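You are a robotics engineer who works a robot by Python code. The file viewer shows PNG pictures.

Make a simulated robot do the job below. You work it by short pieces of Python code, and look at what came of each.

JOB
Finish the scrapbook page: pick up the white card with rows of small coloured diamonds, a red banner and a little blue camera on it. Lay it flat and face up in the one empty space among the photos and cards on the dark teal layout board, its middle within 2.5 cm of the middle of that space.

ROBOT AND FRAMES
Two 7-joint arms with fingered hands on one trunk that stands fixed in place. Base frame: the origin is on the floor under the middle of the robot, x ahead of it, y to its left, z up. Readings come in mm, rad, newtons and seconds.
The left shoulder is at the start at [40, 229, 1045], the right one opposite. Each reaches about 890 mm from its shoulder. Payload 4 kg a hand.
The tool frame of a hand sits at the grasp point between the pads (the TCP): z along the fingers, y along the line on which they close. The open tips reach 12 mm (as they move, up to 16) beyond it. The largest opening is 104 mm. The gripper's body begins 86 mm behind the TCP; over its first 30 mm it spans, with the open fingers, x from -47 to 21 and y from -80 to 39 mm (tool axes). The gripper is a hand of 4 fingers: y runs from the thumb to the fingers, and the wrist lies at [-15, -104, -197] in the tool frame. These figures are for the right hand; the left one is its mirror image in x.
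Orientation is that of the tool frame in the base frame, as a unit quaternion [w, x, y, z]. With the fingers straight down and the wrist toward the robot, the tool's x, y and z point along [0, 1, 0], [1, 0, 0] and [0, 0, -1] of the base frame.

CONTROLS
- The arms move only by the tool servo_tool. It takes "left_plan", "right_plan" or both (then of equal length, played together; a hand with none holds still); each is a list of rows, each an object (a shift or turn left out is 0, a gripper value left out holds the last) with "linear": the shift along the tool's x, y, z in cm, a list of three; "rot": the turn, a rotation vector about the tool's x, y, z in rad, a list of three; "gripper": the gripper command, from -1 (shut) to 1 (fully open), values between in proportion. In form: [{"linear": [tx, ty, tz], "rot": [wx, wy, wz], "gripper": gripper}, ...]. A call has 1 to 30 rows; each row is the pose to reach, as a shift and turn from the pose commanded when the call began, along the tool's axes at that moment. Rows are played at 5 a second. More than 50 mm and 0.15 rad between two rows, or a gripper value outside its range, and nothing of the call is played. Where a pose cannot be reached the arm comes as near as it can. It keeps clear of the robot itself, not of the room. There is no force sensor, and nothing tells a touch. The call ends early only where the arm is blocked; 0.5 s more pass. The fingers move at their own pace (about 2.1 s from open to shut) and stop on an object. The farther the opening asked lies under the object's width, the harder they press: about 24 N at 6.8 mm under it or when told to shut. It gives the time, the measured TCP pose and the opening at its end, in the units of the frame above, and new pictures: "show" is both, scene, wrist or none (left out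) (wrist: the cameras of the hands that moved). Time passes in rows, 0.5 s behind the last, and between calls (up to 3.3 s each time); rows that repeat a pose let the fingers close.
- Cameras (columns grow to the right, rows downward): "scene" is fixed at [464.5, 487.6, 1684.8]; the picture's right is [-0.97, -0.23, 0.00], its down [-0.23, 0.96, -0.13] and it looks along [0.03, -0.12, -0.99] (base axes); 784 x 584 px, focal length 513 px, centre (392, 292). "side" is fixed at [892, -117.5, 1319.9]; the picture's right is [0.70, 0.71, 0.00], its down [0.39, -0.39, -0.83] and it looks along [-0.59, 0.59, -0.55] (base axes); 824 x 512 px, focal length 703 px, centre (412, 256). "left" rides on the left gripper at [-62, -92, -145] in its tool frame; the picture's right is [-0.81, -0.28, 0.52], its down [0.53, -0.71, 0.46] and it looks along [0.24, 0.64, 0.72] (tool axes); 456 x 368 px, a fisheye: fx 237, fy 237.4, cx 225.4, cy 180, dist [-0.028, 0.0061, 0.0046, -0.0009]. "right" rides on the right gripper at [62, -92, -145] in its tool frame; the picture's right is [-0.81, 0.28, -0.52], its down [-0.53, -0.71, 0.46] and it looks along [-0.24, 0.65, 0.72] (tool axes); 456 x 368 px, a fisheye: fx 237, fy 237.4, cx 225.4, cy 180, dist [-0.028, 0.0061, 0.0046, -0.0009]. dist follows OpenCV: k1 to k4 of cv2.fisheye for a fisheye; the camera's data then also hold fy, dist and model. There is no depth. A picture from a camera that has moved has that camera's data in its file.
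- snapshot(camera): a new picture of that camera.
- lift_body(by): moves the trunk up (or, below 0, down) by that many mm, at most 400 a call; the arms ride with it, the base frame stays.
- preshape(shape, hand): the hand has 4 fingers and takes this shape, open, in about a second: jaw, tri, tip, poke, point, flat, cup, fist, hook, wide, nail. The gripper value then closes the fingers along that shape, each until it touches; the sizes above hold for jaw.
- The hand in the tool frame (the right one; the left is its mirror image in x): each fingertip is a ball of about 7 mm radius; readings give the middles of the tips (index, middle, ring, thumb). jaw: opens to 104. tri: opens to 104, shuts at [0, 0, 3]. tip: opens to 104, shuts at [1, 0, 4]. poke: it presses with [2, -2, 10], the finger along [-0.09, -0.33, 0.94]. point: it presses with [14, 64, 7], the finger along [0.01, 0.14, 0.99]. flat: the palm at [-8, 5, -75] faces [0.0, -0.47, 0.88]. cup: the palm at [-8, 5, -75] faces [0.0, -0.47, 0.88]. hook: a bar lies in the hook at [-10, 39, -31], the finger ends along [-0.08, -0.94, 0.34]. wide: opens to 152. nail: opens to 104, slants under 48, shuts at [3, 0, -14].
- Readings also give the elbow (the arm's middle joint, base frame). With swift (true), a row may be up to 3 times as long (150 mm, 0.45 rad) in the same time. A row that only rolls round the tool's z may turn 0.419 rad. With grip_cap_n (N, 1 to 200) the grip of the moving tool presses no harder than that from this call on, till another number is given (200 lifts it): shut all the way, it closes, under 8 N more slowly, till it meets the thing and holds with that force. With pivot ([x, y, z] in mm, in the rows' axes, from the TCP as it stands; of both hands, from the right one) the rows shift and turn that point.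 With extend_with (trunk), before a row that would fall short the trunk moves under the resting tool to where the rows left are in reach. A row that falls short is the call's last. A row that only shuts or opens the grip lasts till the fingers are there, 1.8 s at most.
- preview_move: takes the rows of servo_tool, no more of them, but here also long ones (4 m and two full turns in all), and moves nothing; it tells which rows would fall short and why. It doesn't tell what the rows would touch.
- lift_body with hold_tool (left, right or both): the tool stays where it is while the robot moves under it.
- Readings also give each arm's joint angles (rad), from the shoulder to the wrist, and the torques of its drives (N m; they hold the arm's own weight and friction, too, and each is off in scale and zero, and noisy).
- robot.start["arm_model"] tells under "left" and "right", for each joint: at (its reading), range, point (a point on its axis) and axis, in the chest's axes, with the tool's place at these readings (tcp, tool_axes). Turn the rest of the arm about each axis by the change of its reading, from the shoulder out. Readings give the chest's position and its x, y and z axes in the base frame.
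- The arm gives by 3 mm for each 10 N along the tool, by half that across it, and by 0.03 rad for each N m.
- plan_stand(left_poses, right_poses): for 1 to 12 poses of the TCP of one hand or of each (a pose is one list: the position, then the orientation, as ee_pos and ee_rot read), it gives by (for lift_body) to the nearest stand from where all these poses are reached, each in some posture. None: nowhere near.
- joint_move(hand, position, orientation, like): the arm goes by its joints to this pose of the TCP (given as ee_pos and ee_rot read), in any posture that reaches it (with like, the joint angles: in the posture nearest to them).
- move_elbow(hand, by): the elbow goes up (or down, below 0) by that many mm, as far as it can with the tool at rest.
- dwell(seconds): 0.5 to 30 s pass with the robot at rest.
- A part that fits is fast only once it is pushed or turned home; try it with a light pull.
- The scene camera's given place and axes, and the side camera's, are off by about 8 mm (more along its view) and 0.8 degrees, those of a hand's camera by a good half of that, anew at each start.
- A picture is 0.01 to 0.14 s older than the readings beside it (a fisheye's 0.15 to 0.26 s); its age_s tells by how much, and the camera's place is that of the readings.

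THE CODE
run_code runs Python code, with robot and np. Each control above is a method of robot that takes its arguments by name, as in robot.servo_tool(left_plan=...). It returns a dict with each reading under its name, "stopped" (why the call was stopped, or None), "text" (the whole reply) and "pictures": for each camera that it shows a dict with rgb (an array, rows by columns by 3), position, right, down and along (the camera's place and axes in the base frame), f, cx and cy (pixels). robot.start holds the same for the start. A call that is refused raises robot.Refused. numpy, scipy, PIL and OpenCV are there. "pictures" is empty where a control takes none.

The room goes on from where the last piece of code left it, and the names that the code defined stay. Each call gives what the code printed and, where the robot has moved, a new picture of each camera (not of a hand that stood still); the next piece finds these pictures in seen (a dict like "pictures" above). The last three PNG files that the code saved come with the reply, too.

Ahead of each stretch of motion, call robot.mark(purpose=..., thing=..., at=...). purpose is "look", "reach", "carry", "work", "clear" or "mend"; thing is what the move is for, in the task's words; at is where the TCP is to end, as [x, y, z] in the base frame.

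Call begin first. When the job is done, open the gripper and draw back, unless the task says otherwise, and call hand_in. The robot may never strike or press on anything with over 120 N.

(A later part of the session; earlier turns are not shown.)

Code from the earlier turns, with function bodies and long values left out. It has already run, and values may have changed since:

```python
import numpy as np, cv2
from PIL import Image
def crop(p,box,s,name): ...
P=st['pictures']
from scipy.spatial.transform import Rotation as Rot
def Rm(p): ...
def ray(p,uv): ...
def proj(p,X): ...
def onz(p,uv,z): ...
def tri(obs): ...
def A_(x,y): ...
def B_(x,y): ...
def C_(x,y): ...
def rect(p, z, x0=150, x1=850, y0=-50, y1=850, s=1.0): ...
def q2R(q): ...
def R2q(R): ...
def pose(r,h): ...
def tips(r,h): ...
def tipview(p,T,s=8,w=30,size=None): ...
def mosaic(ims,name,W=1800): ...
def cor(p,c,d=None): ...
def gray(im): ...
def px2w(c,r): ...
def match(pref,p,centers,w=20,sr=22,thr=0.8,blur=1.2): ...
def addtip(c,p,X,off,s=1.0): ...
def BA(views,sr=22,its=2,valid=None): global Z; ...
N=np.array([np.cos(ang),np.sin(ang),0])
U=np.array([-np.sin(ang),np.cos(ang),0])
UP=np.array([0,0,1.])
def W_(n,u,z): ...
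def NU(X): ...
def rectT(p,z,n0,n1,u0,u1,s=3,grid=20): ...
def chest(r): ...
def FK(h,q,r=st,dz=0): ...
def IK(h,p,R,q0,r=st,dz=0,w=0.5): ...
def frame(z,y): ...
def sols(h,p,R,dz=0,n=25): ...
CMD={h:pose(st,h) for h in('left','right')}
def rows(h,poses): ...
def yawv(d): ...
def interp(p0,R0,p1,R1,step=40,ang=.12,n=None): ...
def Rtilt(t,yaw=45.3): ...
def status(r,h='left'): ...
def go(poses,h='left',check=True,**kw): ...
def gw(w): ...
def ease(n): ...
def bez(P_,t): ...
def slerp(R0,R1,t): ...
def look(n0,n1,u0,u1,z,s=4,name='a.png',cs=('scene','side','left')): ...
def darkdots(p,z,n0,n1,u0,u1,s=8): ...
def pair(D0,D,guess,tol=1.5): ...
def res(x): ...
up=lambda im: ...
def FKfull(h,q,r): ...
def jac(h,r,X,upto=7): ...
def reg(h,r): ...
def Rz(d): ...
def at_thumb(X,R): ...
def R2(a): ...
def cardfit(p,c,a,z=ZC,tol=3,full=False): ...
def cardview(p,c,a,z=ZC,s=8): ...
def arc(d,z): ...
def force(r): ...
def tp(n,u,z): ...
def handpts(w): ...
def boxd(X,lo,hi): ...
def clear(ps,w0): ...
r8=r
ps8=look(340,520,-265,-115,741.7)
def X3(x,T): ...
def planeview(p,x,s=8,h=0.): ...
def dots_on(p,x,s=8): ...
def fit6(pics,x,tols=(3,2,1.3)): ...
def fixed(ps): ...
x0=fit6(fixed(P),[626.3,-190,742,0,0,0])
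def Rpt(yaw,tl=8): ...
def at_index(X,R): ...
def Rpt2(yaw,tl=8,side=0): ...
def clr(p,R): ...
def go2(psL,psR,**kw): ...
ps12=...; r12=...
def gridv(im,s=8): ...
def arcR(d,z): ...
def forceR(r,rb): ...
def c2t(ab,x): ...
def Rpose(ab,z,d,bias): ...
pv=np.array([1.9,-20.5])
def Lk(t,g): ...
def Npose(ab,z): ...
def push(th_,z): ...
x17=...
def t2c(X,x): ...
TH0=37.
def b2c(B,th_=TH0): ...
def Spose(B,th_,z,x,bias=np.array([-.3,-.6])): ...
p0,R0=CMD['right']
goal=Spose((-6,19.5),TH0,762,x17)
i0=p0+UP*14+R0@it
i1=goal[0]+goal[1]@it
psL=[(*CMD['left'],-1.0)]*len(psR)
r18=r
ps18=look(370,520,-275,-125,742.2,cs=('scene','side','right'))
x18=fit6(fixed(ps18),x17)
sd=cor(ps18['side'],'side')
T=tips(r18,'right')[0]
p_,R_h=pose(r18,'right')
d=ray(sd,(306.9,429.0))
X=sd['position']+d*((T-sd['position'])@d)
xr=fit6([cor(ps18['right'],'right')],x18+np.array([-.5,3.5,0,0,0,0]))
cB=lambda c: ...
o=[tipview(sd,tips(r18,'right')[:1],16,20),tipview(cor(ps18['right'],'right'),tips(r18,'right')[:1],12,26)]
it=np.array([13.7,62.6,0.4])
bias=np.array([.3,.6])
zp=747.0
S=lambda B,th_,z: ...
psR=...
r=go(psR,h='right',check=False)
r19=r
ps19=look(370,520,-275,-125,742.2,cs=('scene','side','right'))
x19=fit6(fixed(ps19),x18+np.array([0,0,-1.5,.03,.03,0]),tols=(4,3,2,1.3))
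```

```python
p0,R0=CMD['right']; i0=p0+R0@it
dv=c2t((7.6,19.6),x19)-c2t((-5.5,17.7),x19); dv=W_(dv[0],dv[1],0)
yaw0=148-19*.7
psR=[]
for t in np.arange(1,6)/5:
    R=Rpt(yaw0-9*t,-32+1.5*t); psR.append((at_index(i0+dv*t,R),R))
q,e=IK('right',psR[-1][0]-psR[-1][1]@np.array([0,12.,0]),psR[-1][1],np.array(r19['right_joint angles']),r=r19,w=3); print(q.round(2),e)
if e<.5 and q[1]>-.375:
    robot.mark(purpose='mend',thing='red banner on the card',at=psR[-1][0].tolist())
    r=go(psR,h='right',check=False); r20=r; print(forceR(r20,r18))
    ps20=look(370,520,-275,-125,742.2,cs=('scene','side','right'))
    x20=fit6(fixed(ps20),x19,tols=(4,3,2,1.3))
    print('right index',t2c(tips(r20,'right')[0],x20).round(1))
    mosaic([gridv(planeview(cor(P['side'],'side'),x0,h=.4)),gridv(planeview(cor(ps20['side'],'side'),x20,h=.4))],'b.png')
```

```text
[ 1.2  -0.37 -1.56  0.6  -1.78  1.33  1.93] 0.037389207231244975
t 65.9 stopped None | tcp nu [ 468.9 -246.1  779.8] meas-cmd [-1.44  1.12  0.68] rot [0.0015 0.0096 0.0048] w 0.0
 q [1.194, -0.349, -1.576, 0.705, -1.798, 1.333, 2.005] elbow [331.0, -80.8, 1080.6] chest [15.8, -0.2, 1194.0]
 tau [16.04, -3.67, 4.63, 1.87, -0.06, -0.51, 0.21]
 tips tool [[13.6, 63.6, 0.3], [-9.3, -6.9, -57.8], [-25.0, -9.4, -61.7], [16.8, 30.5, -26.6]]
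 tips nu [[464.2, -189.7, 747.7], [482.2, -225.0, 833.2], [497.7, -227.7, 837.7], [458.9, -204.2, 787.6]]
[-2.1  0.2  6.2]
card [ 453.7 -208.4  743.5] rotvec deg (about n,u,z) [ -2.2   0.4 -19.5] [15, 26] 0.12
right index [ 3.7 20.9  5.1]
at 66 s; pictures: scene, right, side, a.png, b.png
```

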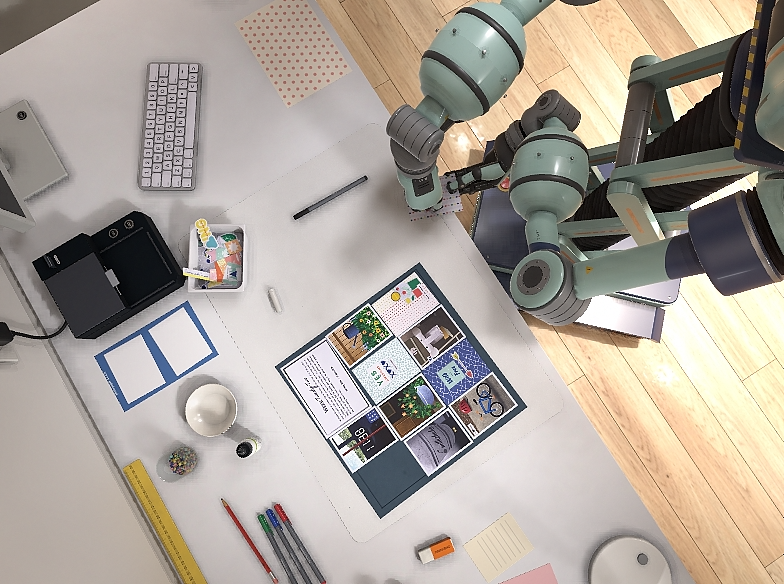

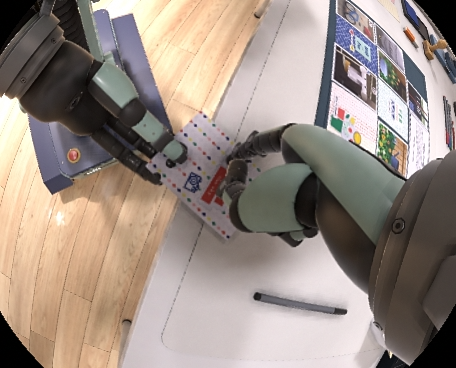

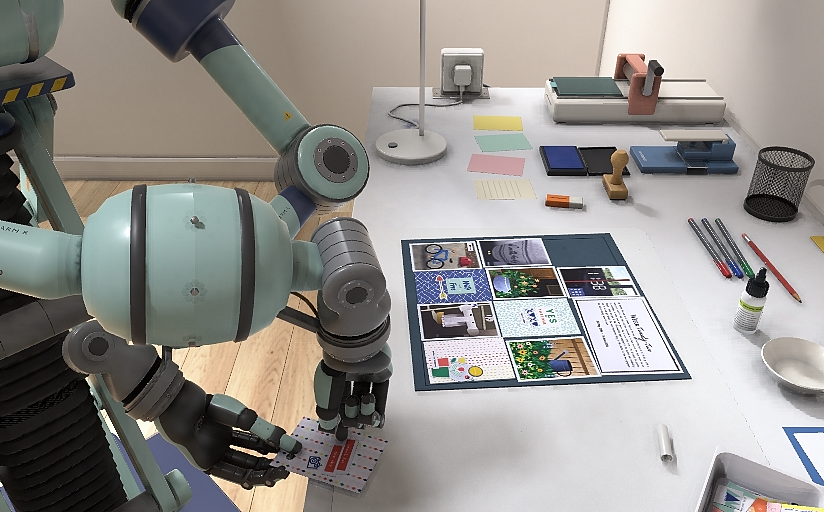

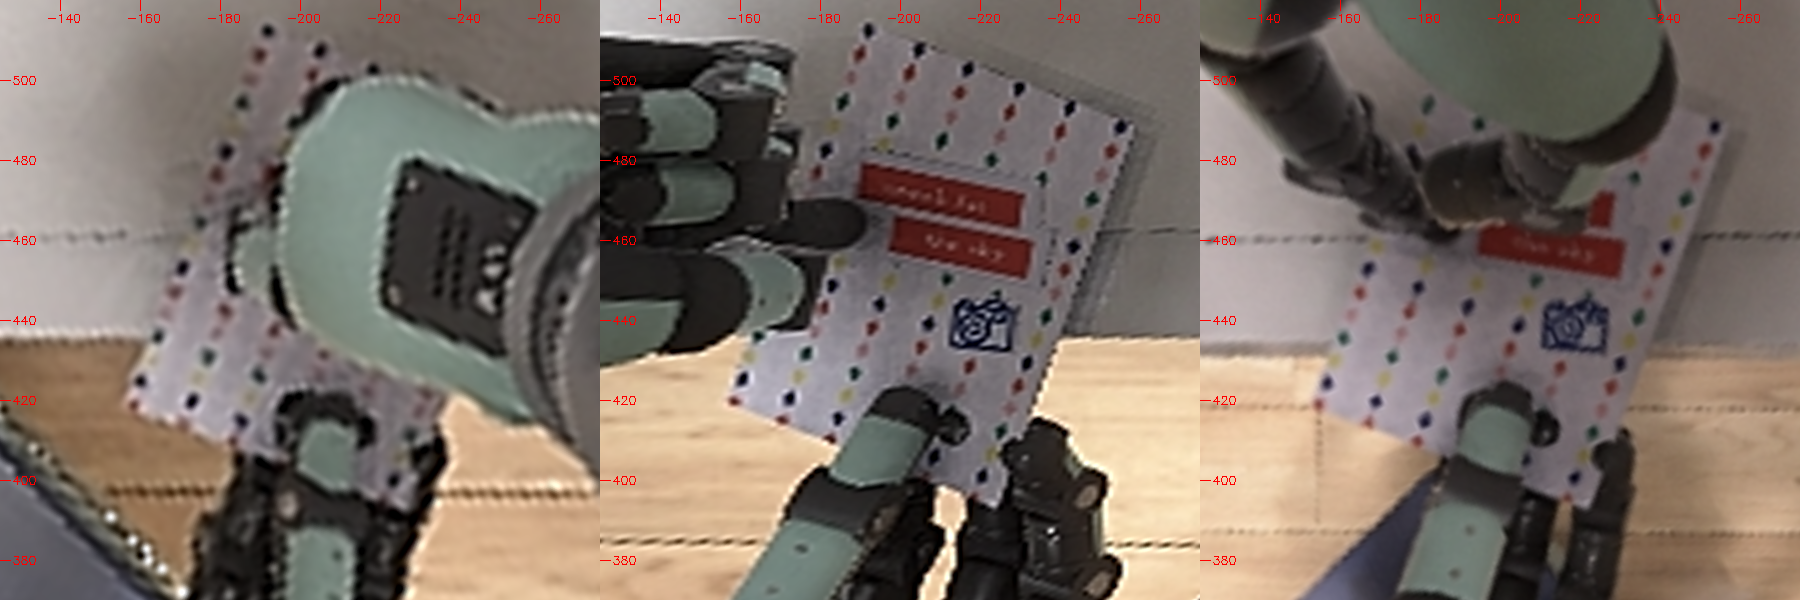

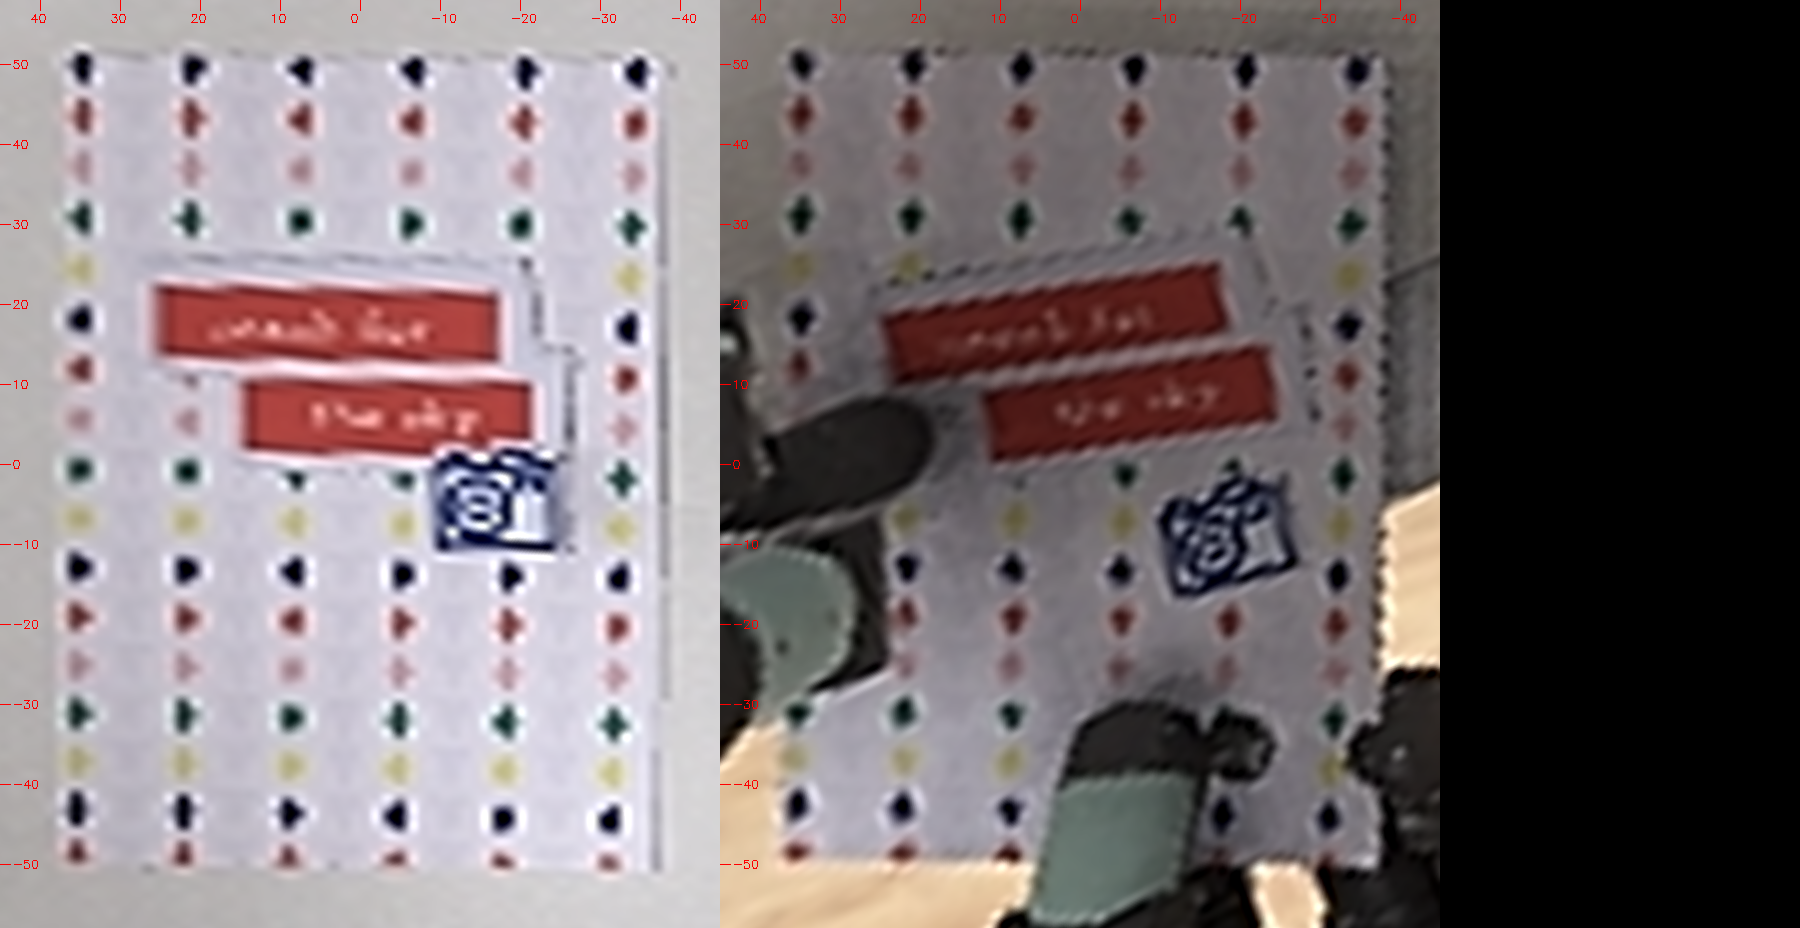

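```python
p0,R0=CMD['right']; i0=p0+R0@it
dv=c2t((8.7,21),x20)-c2t((3.7,20.9),x20); dv=W_(dv[0],dv[1],0); yaw0=148-19*.7-9
Re=Rpt(yaw0-3,-28.5); i1=i0+dv-UP*.3
psR=[(at_index(i0+dv*.5,slerp(R0,Re,.5)),slerp(R0,Re,.5)),(at_index(i1,Re),Re),(at_index(i1+UP*3,Re),Re),(at_index(i1+UP*14-dv*.6,Re),Re)]
Rk=Rpt(100,-5); ik=np.array([500,-20,900.]); i2=i1+UP*14-dv*.6
for t in ease(10):
    R=slerp(Re,Rk,t); psR.append((at_index(bez([i2,i2+np.array([-5,-40,70.]),ik],t),R),R))
pl,RL=CMD['left']; pu=pl+W_(22,6,62)
psL=[(pl,RL,-1.0)]*8+[(bez([pl,pl+UP*45,pu],t),RL,-1.0) for t in ease(6)]
print(clear(psL[7:],0))
t=robot.preview_move(right_plan=rows('right',psR),left_plan=rows('left',psL))['text']; print(t)
if t.startswith('every'):
    robot.mark(purpose='mend',thing='red banner on the card',at=psR[3][0].tolist())
    r=go(psR[:4],h='right',check=False)
    robot.mark(purpose='carry',thing='white card with coloured diamonds',at=pu.tolist())
    r=go2(psL[4:],psR[4:]); r21=r
    ps21=look(380,560,-280,-120,806,cs=('scene','side'))
    x21=fit6(fixed(ps21),x18+np.array([22,6,62,0,0,-.02]),tols=(5,4,3,2,1.3))
    mosaic([gridv(planeview(cor(ps21[c],c),x21,h=.4)) for c in('scene','side')],'b.png')
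    crop(ps21['side'],(120,290,440,490),5,'c.png')
```

```text
[(11, -4), (11, -9), (17, 0), (26, 10), (34, 18), (39, 26), (40, 30)]
every row is in reach
left fingertips at the last pose, as now bent (base frame): [[445.0, 175.0, 801.0], [453.0, 161.0, 799.0], [459.0, 145.0, 799.0], [447.0, 171.0, 808.0]]
right fingertips at the last pose, as now bent (base frame): [[499.0, -19.0, 900.0], [534.0, -79.0, 964.0], [549.0, -78.0, 968.0], [502.0, -49.0, 930.0]]
t 67.4 stopped None | tcp nu [ 469.  -249.9  792. ] meas-cmd [-0.15 -0.78  1.08] rot [0.     0.0012 0.0021] w 0.0
 q [1.208, -0.309, -1.553, 0.766, -1.784, 1.335, 2.073] elbow [339.5, -94.3, 1081.8] chest [16.2, -0.2, 1194.0]
 tau [18.75, -4.36, 5.8, 2.99, 0.31, 0.09, 0.22]
 tips tool [[11.8, 62.5, -0.2], [-9.3, -6.9, -57.8], [-25.0, -9.4, -61.7], [16.8, 30.5, -26.6]]
 tips nu [[469.3, -193.6, 762.4], [482.8, -230.9, 846.1], [498.0, -234.7, 850.7], [461.1, -207.7, 800.9]]
t 69.9 stopped None | tcp nu [ 431.7 -197.2  802.1] meas-cmd [-1.21  0.53 -2.2 ] rot [-0.0038  0.0002  0.002 ] w 0.1
 q [0.806, 0.483, -1.604, 2.014, 0.113, -1.986, -1.204] elbow [268.7, 362.8, 969.6] chest [15.9, -1.4, 1192.9]
 tau [12.43, 1.23, 6.9, 3.05, -0.69, -0.63, 0.12]
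 tips tool [[-5.9, 5.6, 4.4], [10.5, 2.2, 4.4], [26.2, -3.1, -1.3], [-4.2, -1.2, 1.6]]
 tips nu [[436.7, -191.7, 796.7], [433.2, -208.0, 798.1], [424.6, -222.7, 802.2], [434.3, -193.7, 803.6]]
t 69.9 stopped None | tcp nu [ 311.8 -430.3  906. ] meas-cmd [-0.8  -2.04  0.15] rot [-0.0011 -0.0006 -0.0021] w 0.0
 q [1.213, 0.593, -1.265, 1.578, -1.463, 1.285, 2.279] elbow [325.0, -396.4, 1096.5] chest [15.9, -1.4, 1192.9]
 tau [18.78, 0.02, 8.63, 2.63, 0.56, -0.18, 0.28]
 tips tool [[11.8, 62.5, -0.2], [-9.3, -6.9, -57.8], [-25.0, -9.4, -61.7], [16.8, 30.5, -26.6]]
 tips nu [[338.3, -372.7, 900.7], [318.4, -437.1, 964.2], [329.9, -448.0, 968.3], [317.1, -393.9, 929.8]]
card [ 475.5 -198.5  806.8] rotvec deg (about n,u,z) [-15.5  -9.8 -19.8] [26, 28] 0.14
at 70 s; pictures: scene, right, left, side, a.png, b.png, c.png
```

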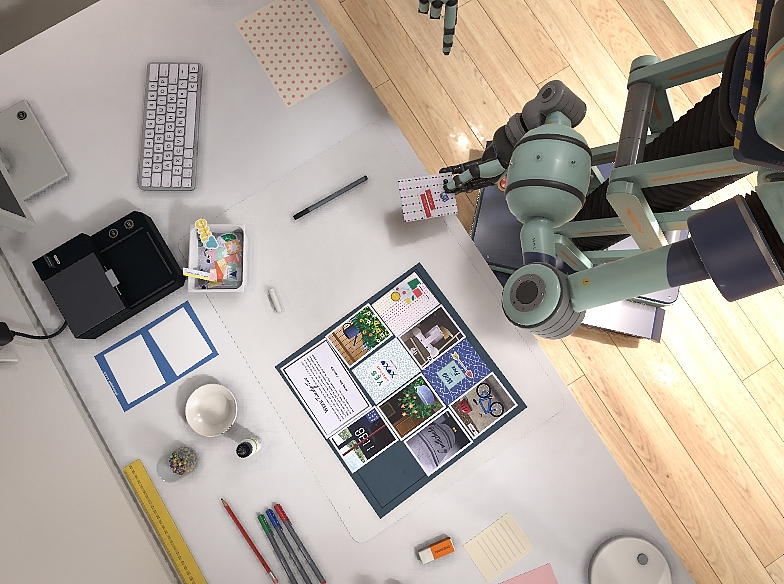

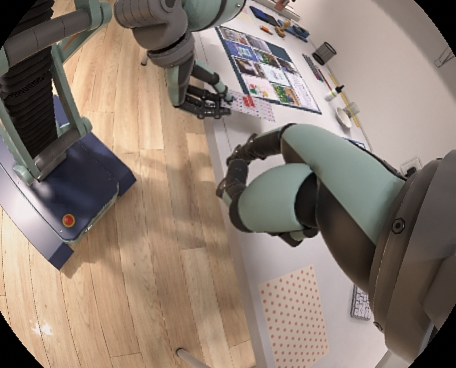

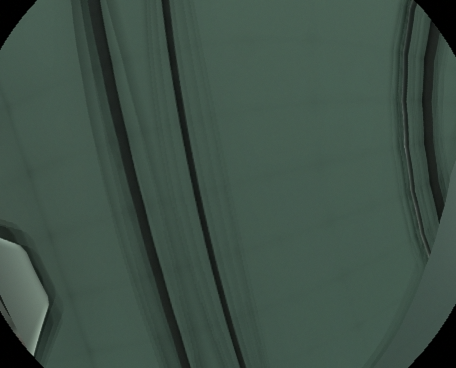

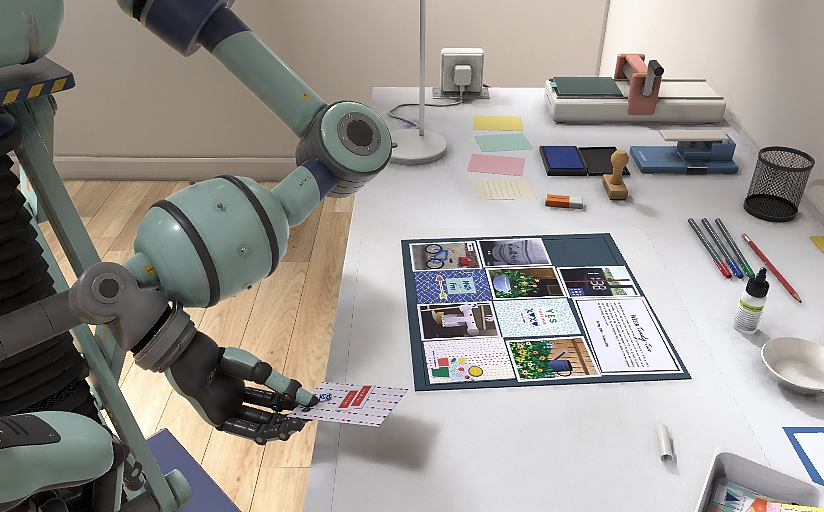

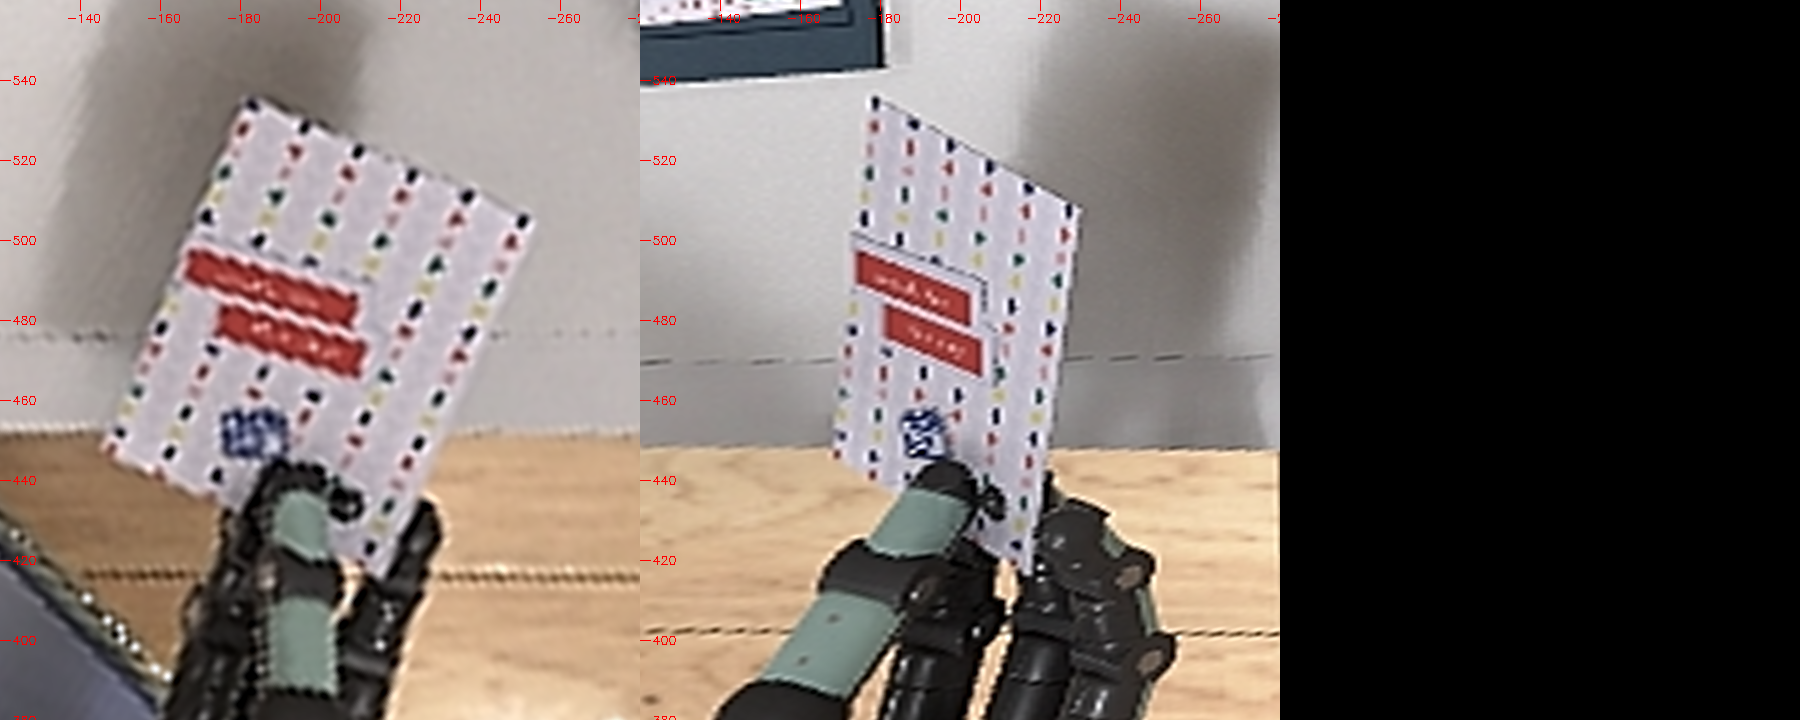

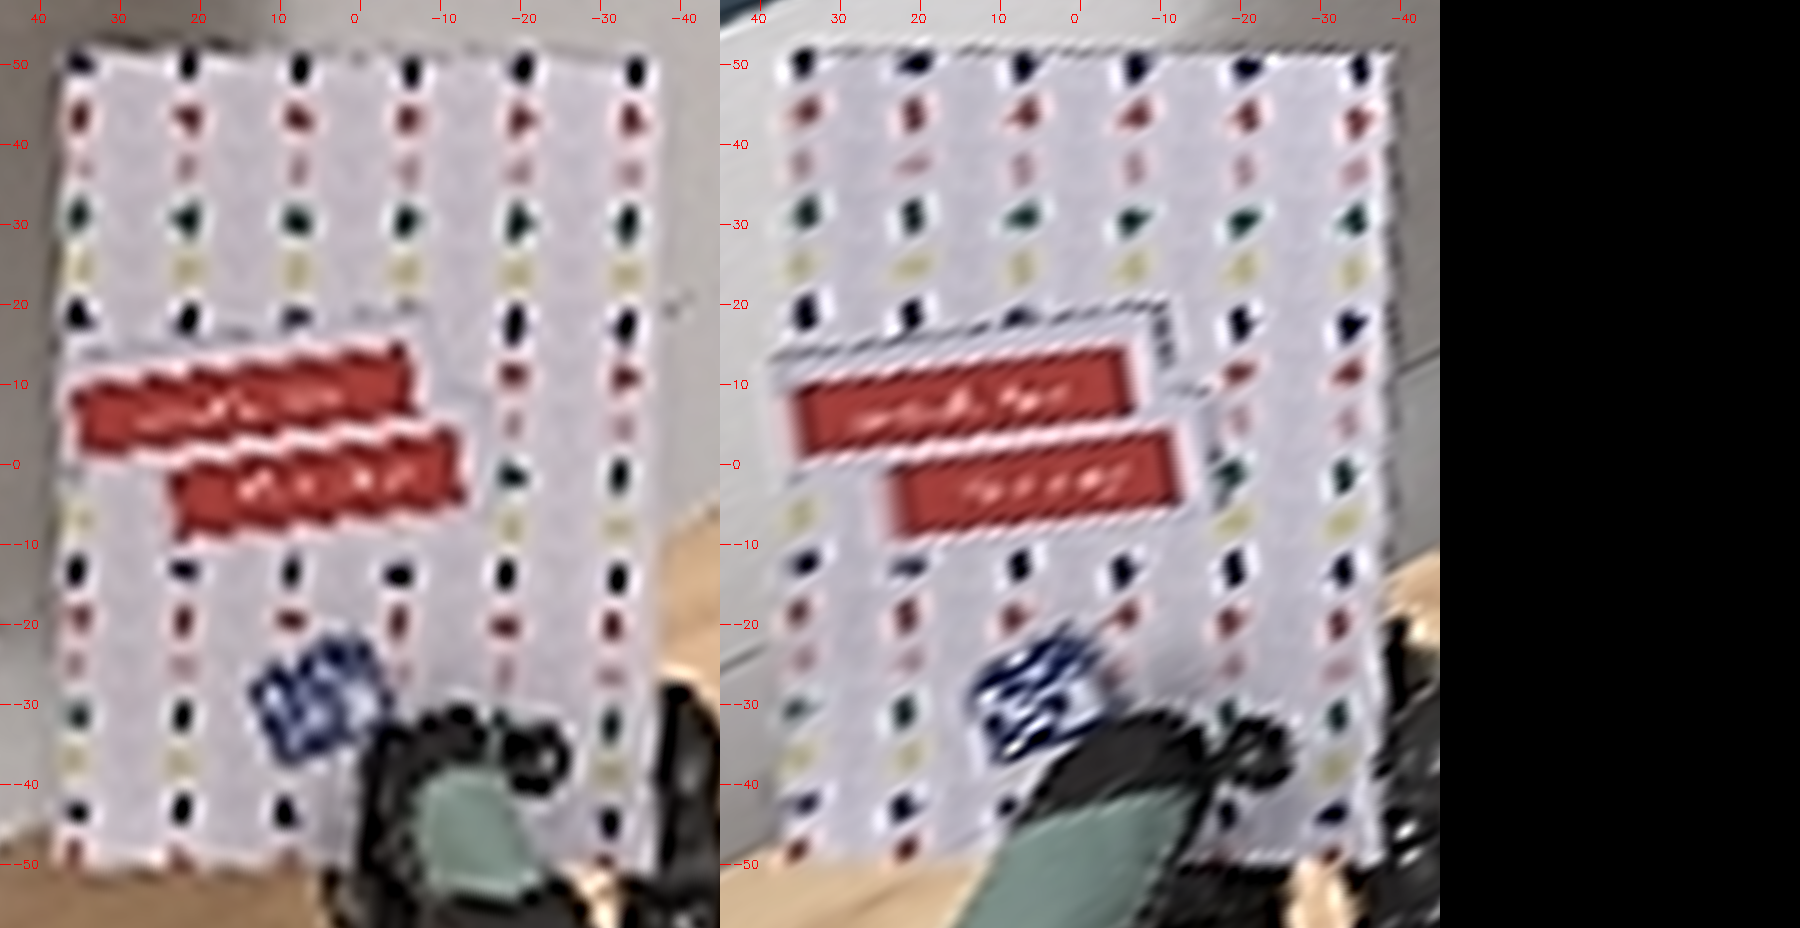

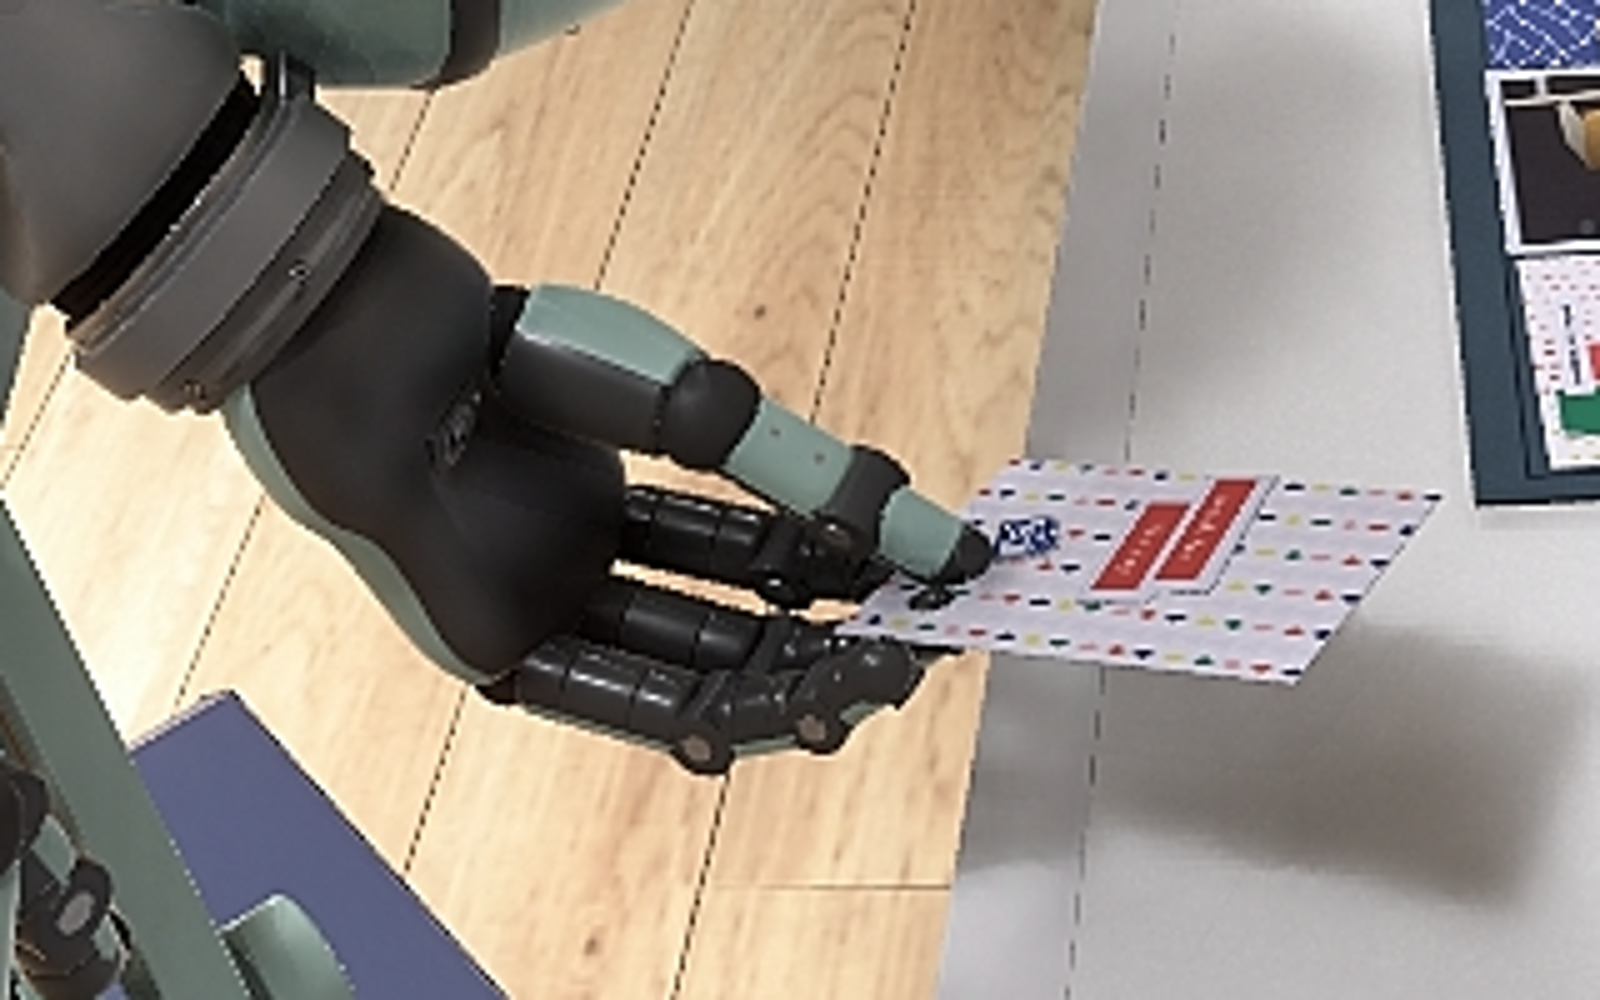

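```python
TB=np.stack([N,U,UP],1)
def cardT(x): return TB@x[:3],TB@Rot.from_rotvec(x[3:]).as_matrix()
def cardx(c,R): return np.r_[TB.T@c,Rot.from_matrix(TB.T@R).as_rotvec()]
def tilts(R):
    a,b=R[:,0],R[:,1]; return 'far-up %.1f  left-up %.1f  yaw %.1f'%(np.degrees(np.arcsin(a[2])),np.degrees(np.arcsin(b[2])),np.degrees(np.arctan2(a[1],a[0])))
c0,Rc0=cardT(x21); pl,RL=CMD['left']; print(tilts(Rc0))
nrm=Rc0[:,2]; lv=np.cross(nrm,UP); lv=lv/np.linalg.norm(lv)*np.arccos(nrm[2])
def hand_for(c,Rc,c_now,Rc_now,h=None):
    h=CMD['left'] if h is None else h; D=Rc@Rc_now.T; return (c+D@(h[0]-c_now),D@h[1],-1.0)
c1=W_(640,-20,805)
best=None
for dip in(0,-8,-15):
    ps=[]; n=12
    for k,t in enumerate(ease(n)):
        f=min(1,(k+1)/3.)*.75; yw=dip*np.sin(np.pi*min(1,(k+1)/n))**.5*min(1,(k+1)/3.)+8*t
        ps.append(hand_for(c0+(c1-c0)*t,Rz(yw)@Rot.from_rotvec(lv*f).as_matrix()@Rc0,c0,Rc0))
    t=robot.preview_move(left_plan=rows('left',ps))['text']; print(dip,t[:150])
    if t.startswith('every'): best=ps; break
print(clear(best,0))
robot.mark(purpose='carry',thing='white card with coloured diamonds',at=best[-1][0].tolist())
h0=pose(r21,'left')
r=go(best,check=False); r22=r
def predict(r,x,h0):
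    c,Rc=cardT(x); p,R=pose(r,'left'); D=R@h0[1].T; return cardx(p+D@(c-h0[0]),D@Rc)
def meas(r,xg,name='b.png'):
    ps={c:robot.snapshot(camera=c)['pictures'][c] for c in('scene','side')}
    x=fit6(fixed(ps),xg,tols=(5,4,3,2,1.3)); print(tilts(cardT(x)[1]))
    mosaic([gridv(planeview(cor(ps[c],c),x,h=.4)) for c in('scene','side')],name); return x,ps
x22,ps22=meas(r,predict(r,x21,h0))
```

```text
far-up 12.2  left-up -13.3  yaw 26.7
0 every row is in reach
left fingertips at the last pose, as now bent (base frame): [[436.0, 416.0, 800.0], [446.0, 403.0, 798.0], [455.0, 386.0, 800.0]
[(37, 30), (34, 31), (34, 33), (34, 32), (33, 34), (33, 41), (33, 52), (33, 67), (33, 82), (32, 96), (32, 108), (32, 115)]
t 72.8 stopped None | tcp nu [599.  -24.4 805. ] meas-cmd [ 1.41  0.68 -1.53] rot [-0.003  -0.0005 -0.0069] w 0.1
 q [0.803, 1.068, -1.471, 2.1, 0.36, -1.684, -1.421] elbow [182.4, 517.1, 1061.1] chest [15.9, -1.0, 1192.9]
 tau [11.3, 7.76, 8.34, 2.36, -0.52, -0.58, 0.08]
 tips tool [[-6.3, 6.5, 5.2], [9.8, 2.7, 2.8], [26.3, -2.1, -1.5], [-2.7, -1.4, 1.8]]
 tips nu [[603.3, -16.6, 799.6], [599.8, -32.9, 798.8], [594.6, -49.9, 799.3], [601.4, -22.4, 806.6]]
card [640.7 -19.8 805.1] rotvec deg (about n,u,z) [ -0.8  -3.2 -12.5] [25, 23] 0.13
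far-up 3.3  left-up -0.5  yaw 32.8
at 73 s; pictures: scene, left, side, b.png
```

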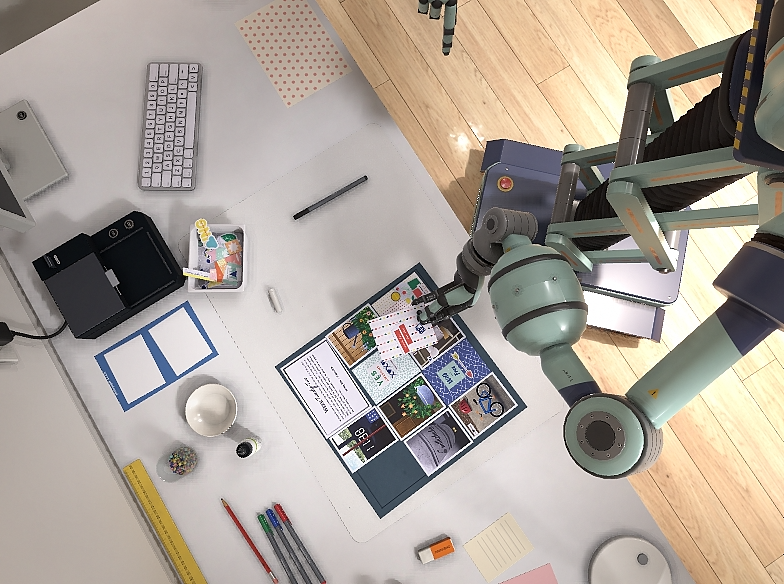

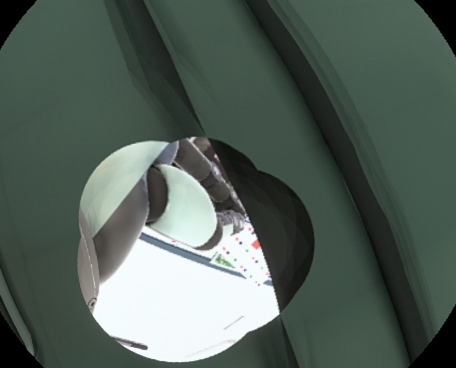

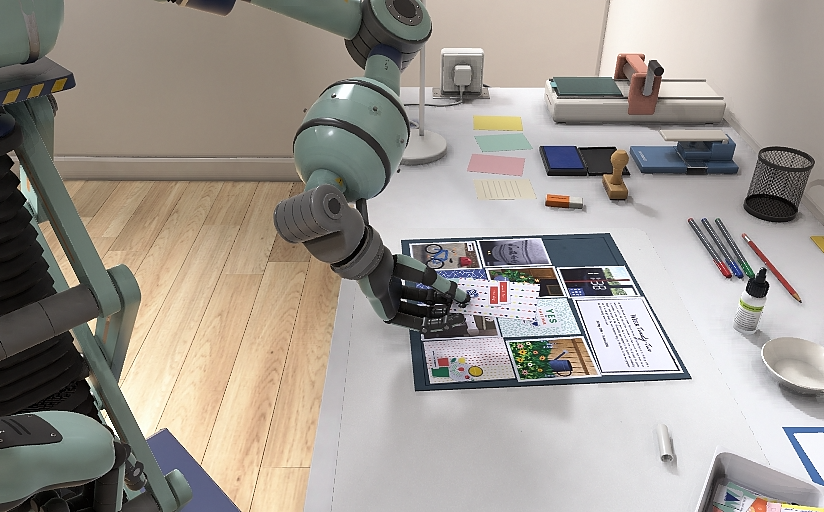

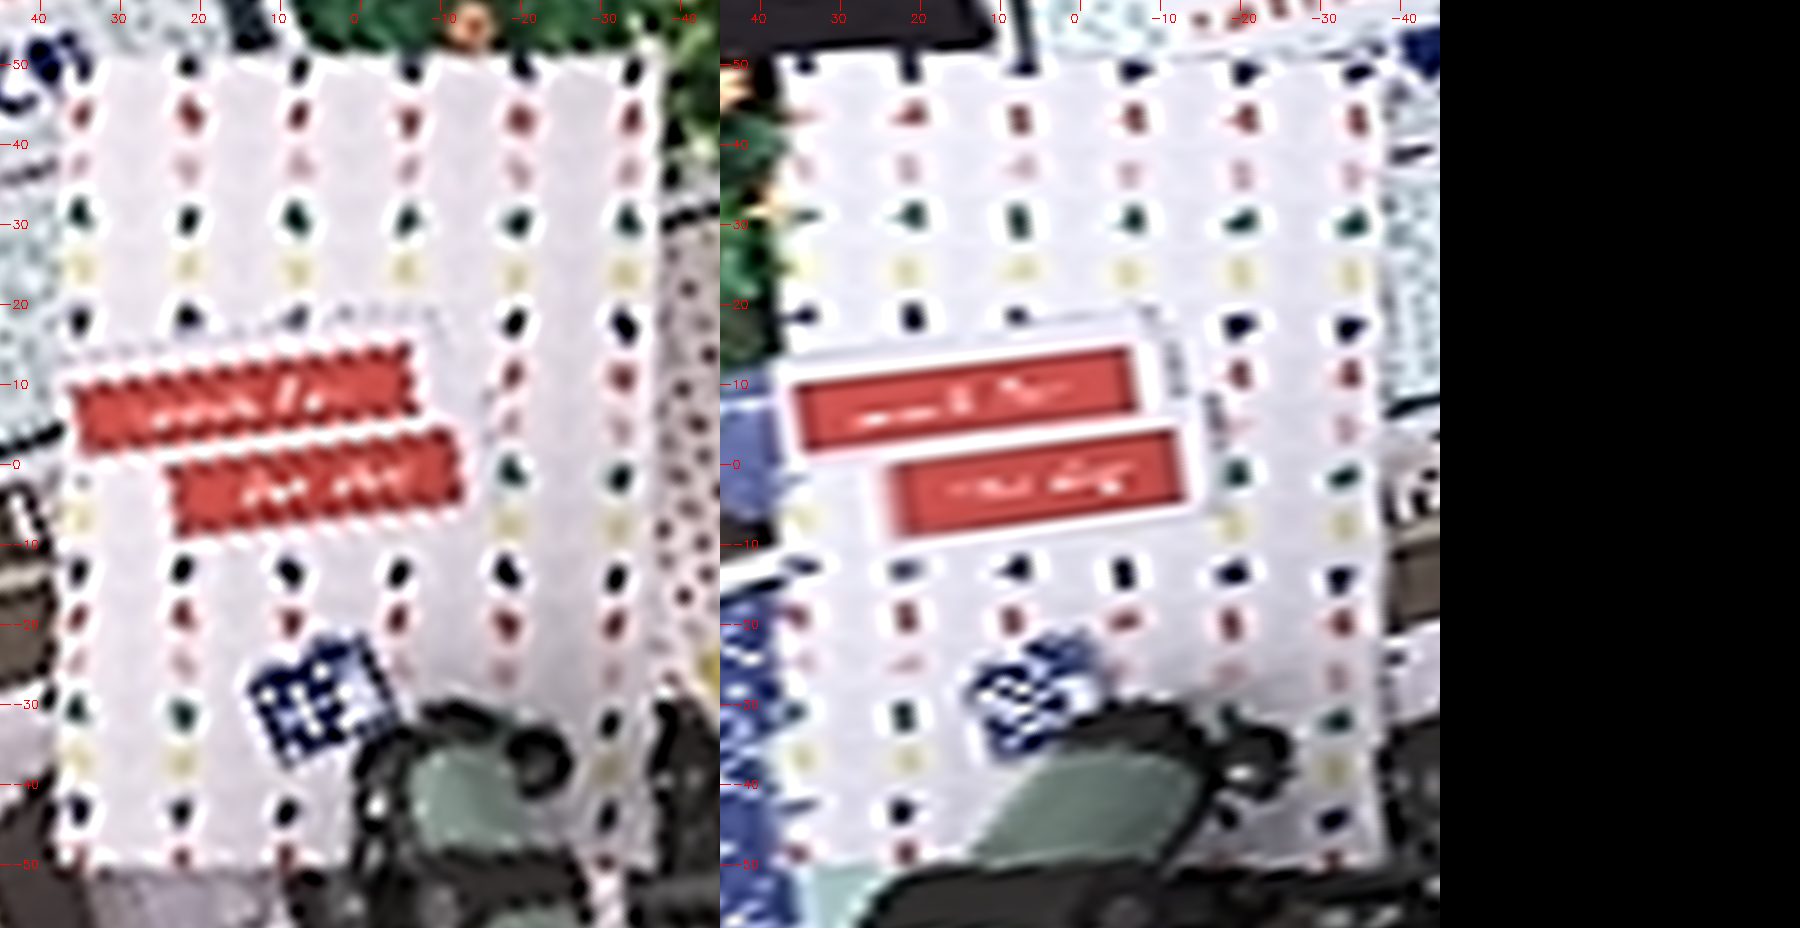

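```python
def on_toolx(p,uv,r,xs):
    o,R=pose(r,'left'); a=R.T@(p['position']-o); d=R.T@ray(p,uv); return [(a+d*(x-a[0])/d[0]).round(1).tolist() for x in xs]
s21=cor(ps21['side'],'side')
for nm,uv in(('ringPIP',(259.5,439.5)),('ringDIP',(283.5,436.5))): print(nm,on_toolx(s21,uv,r21,(35,38,41)))
print('indexPIP',on_toolx(s21,(120+770/5-.5,290+580/5-.5),r21,(-2,1,4)))
s8=cor(ps8['side'],'side')
for nm,uv in(('open34 ringPIP',(130+537/6-.5,330+912/6-.5)),('open34 ringDIP',(130+672/6-.5,330+907/6-.5))): print(nm,on_toolx(s8,uv,r8,(35,38,41)))
p,R=pose(r22,'left'); print('hand axes z comps',R[2].round(3),'yaw z',np.degrees(np.arctan2(R[1,2],R[0,2])))
c,Rc=cardT(x22); print('card in tool',(R.T@(c-p)).round(1),(R.T@Rc).round(2)); print('tips in card',t2c(tips(r22,'left'),x22).round(1))
crop(ps22['side'],(360,240,560,360),8,'a.png')
pr=cor(ps12['right'],'right'); im=cv2.resize(pr['rgb'][20:230,40:240],None,fx=7,fy=7,interpolation=cv2.INTER_CUBIC); im=(255*(im/255.)**.6).astype(np.uint8)
o,Rr=pose(r12,'left')
for X in((38,30,-38),(36,17,-15),(28,2,0)):
    u=proj(pr,o+Rr@np.array(X,float))[0]; cv2.circle(im,(int((u[0]+.5-40)*7),int((u[1]+.5-20)*7)),5,(255,0,0),2)
Image.fromarray(im).save('b.png')
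```

```text
ringPIP [[35.0, 29.5, -35.5], [38.0, 24.4, -34.0], [41.0, 19.3, -32.5]]
ringDIP [[35.0, 11.9, -9.5], [38.0, 7.0, -8.2], [41.0, 2.0, -6.9]]
indexPIP [[-2.0, 20.5, -35.3], [1.0, 15.9, -34.0], [4.0, 11.4, -32.6]]
open34 ringPIP [[35.0, 46.8, -38.2], [38.0, 42.5, -36.0], [41.0, 38.2, -33.8]]
open34 ringDIP [[35.0, 37.1, -10.4], [38.0, 32.9, -8.4], [41.0, 28.7, -6.4]]
hand axes z comps [-0.304 -0.915 -0.264] yaw z 42.400404794169475
card in tool [-9.8 -8.4 39.9] [[ 0.06 -0.95 -0.32]
 [-0.35  0.28 -0.89]
 [ 0.93  0.16 -0.32]]
tips in card [[-37.4  -4.9  -3.4]
 [-37.4 -21.6  -4.4]
 [-38.8 -39.2  -3.9]
 [-37.6 -11.    3.6]]
at 73 s; pictures: a.png, b.png
```

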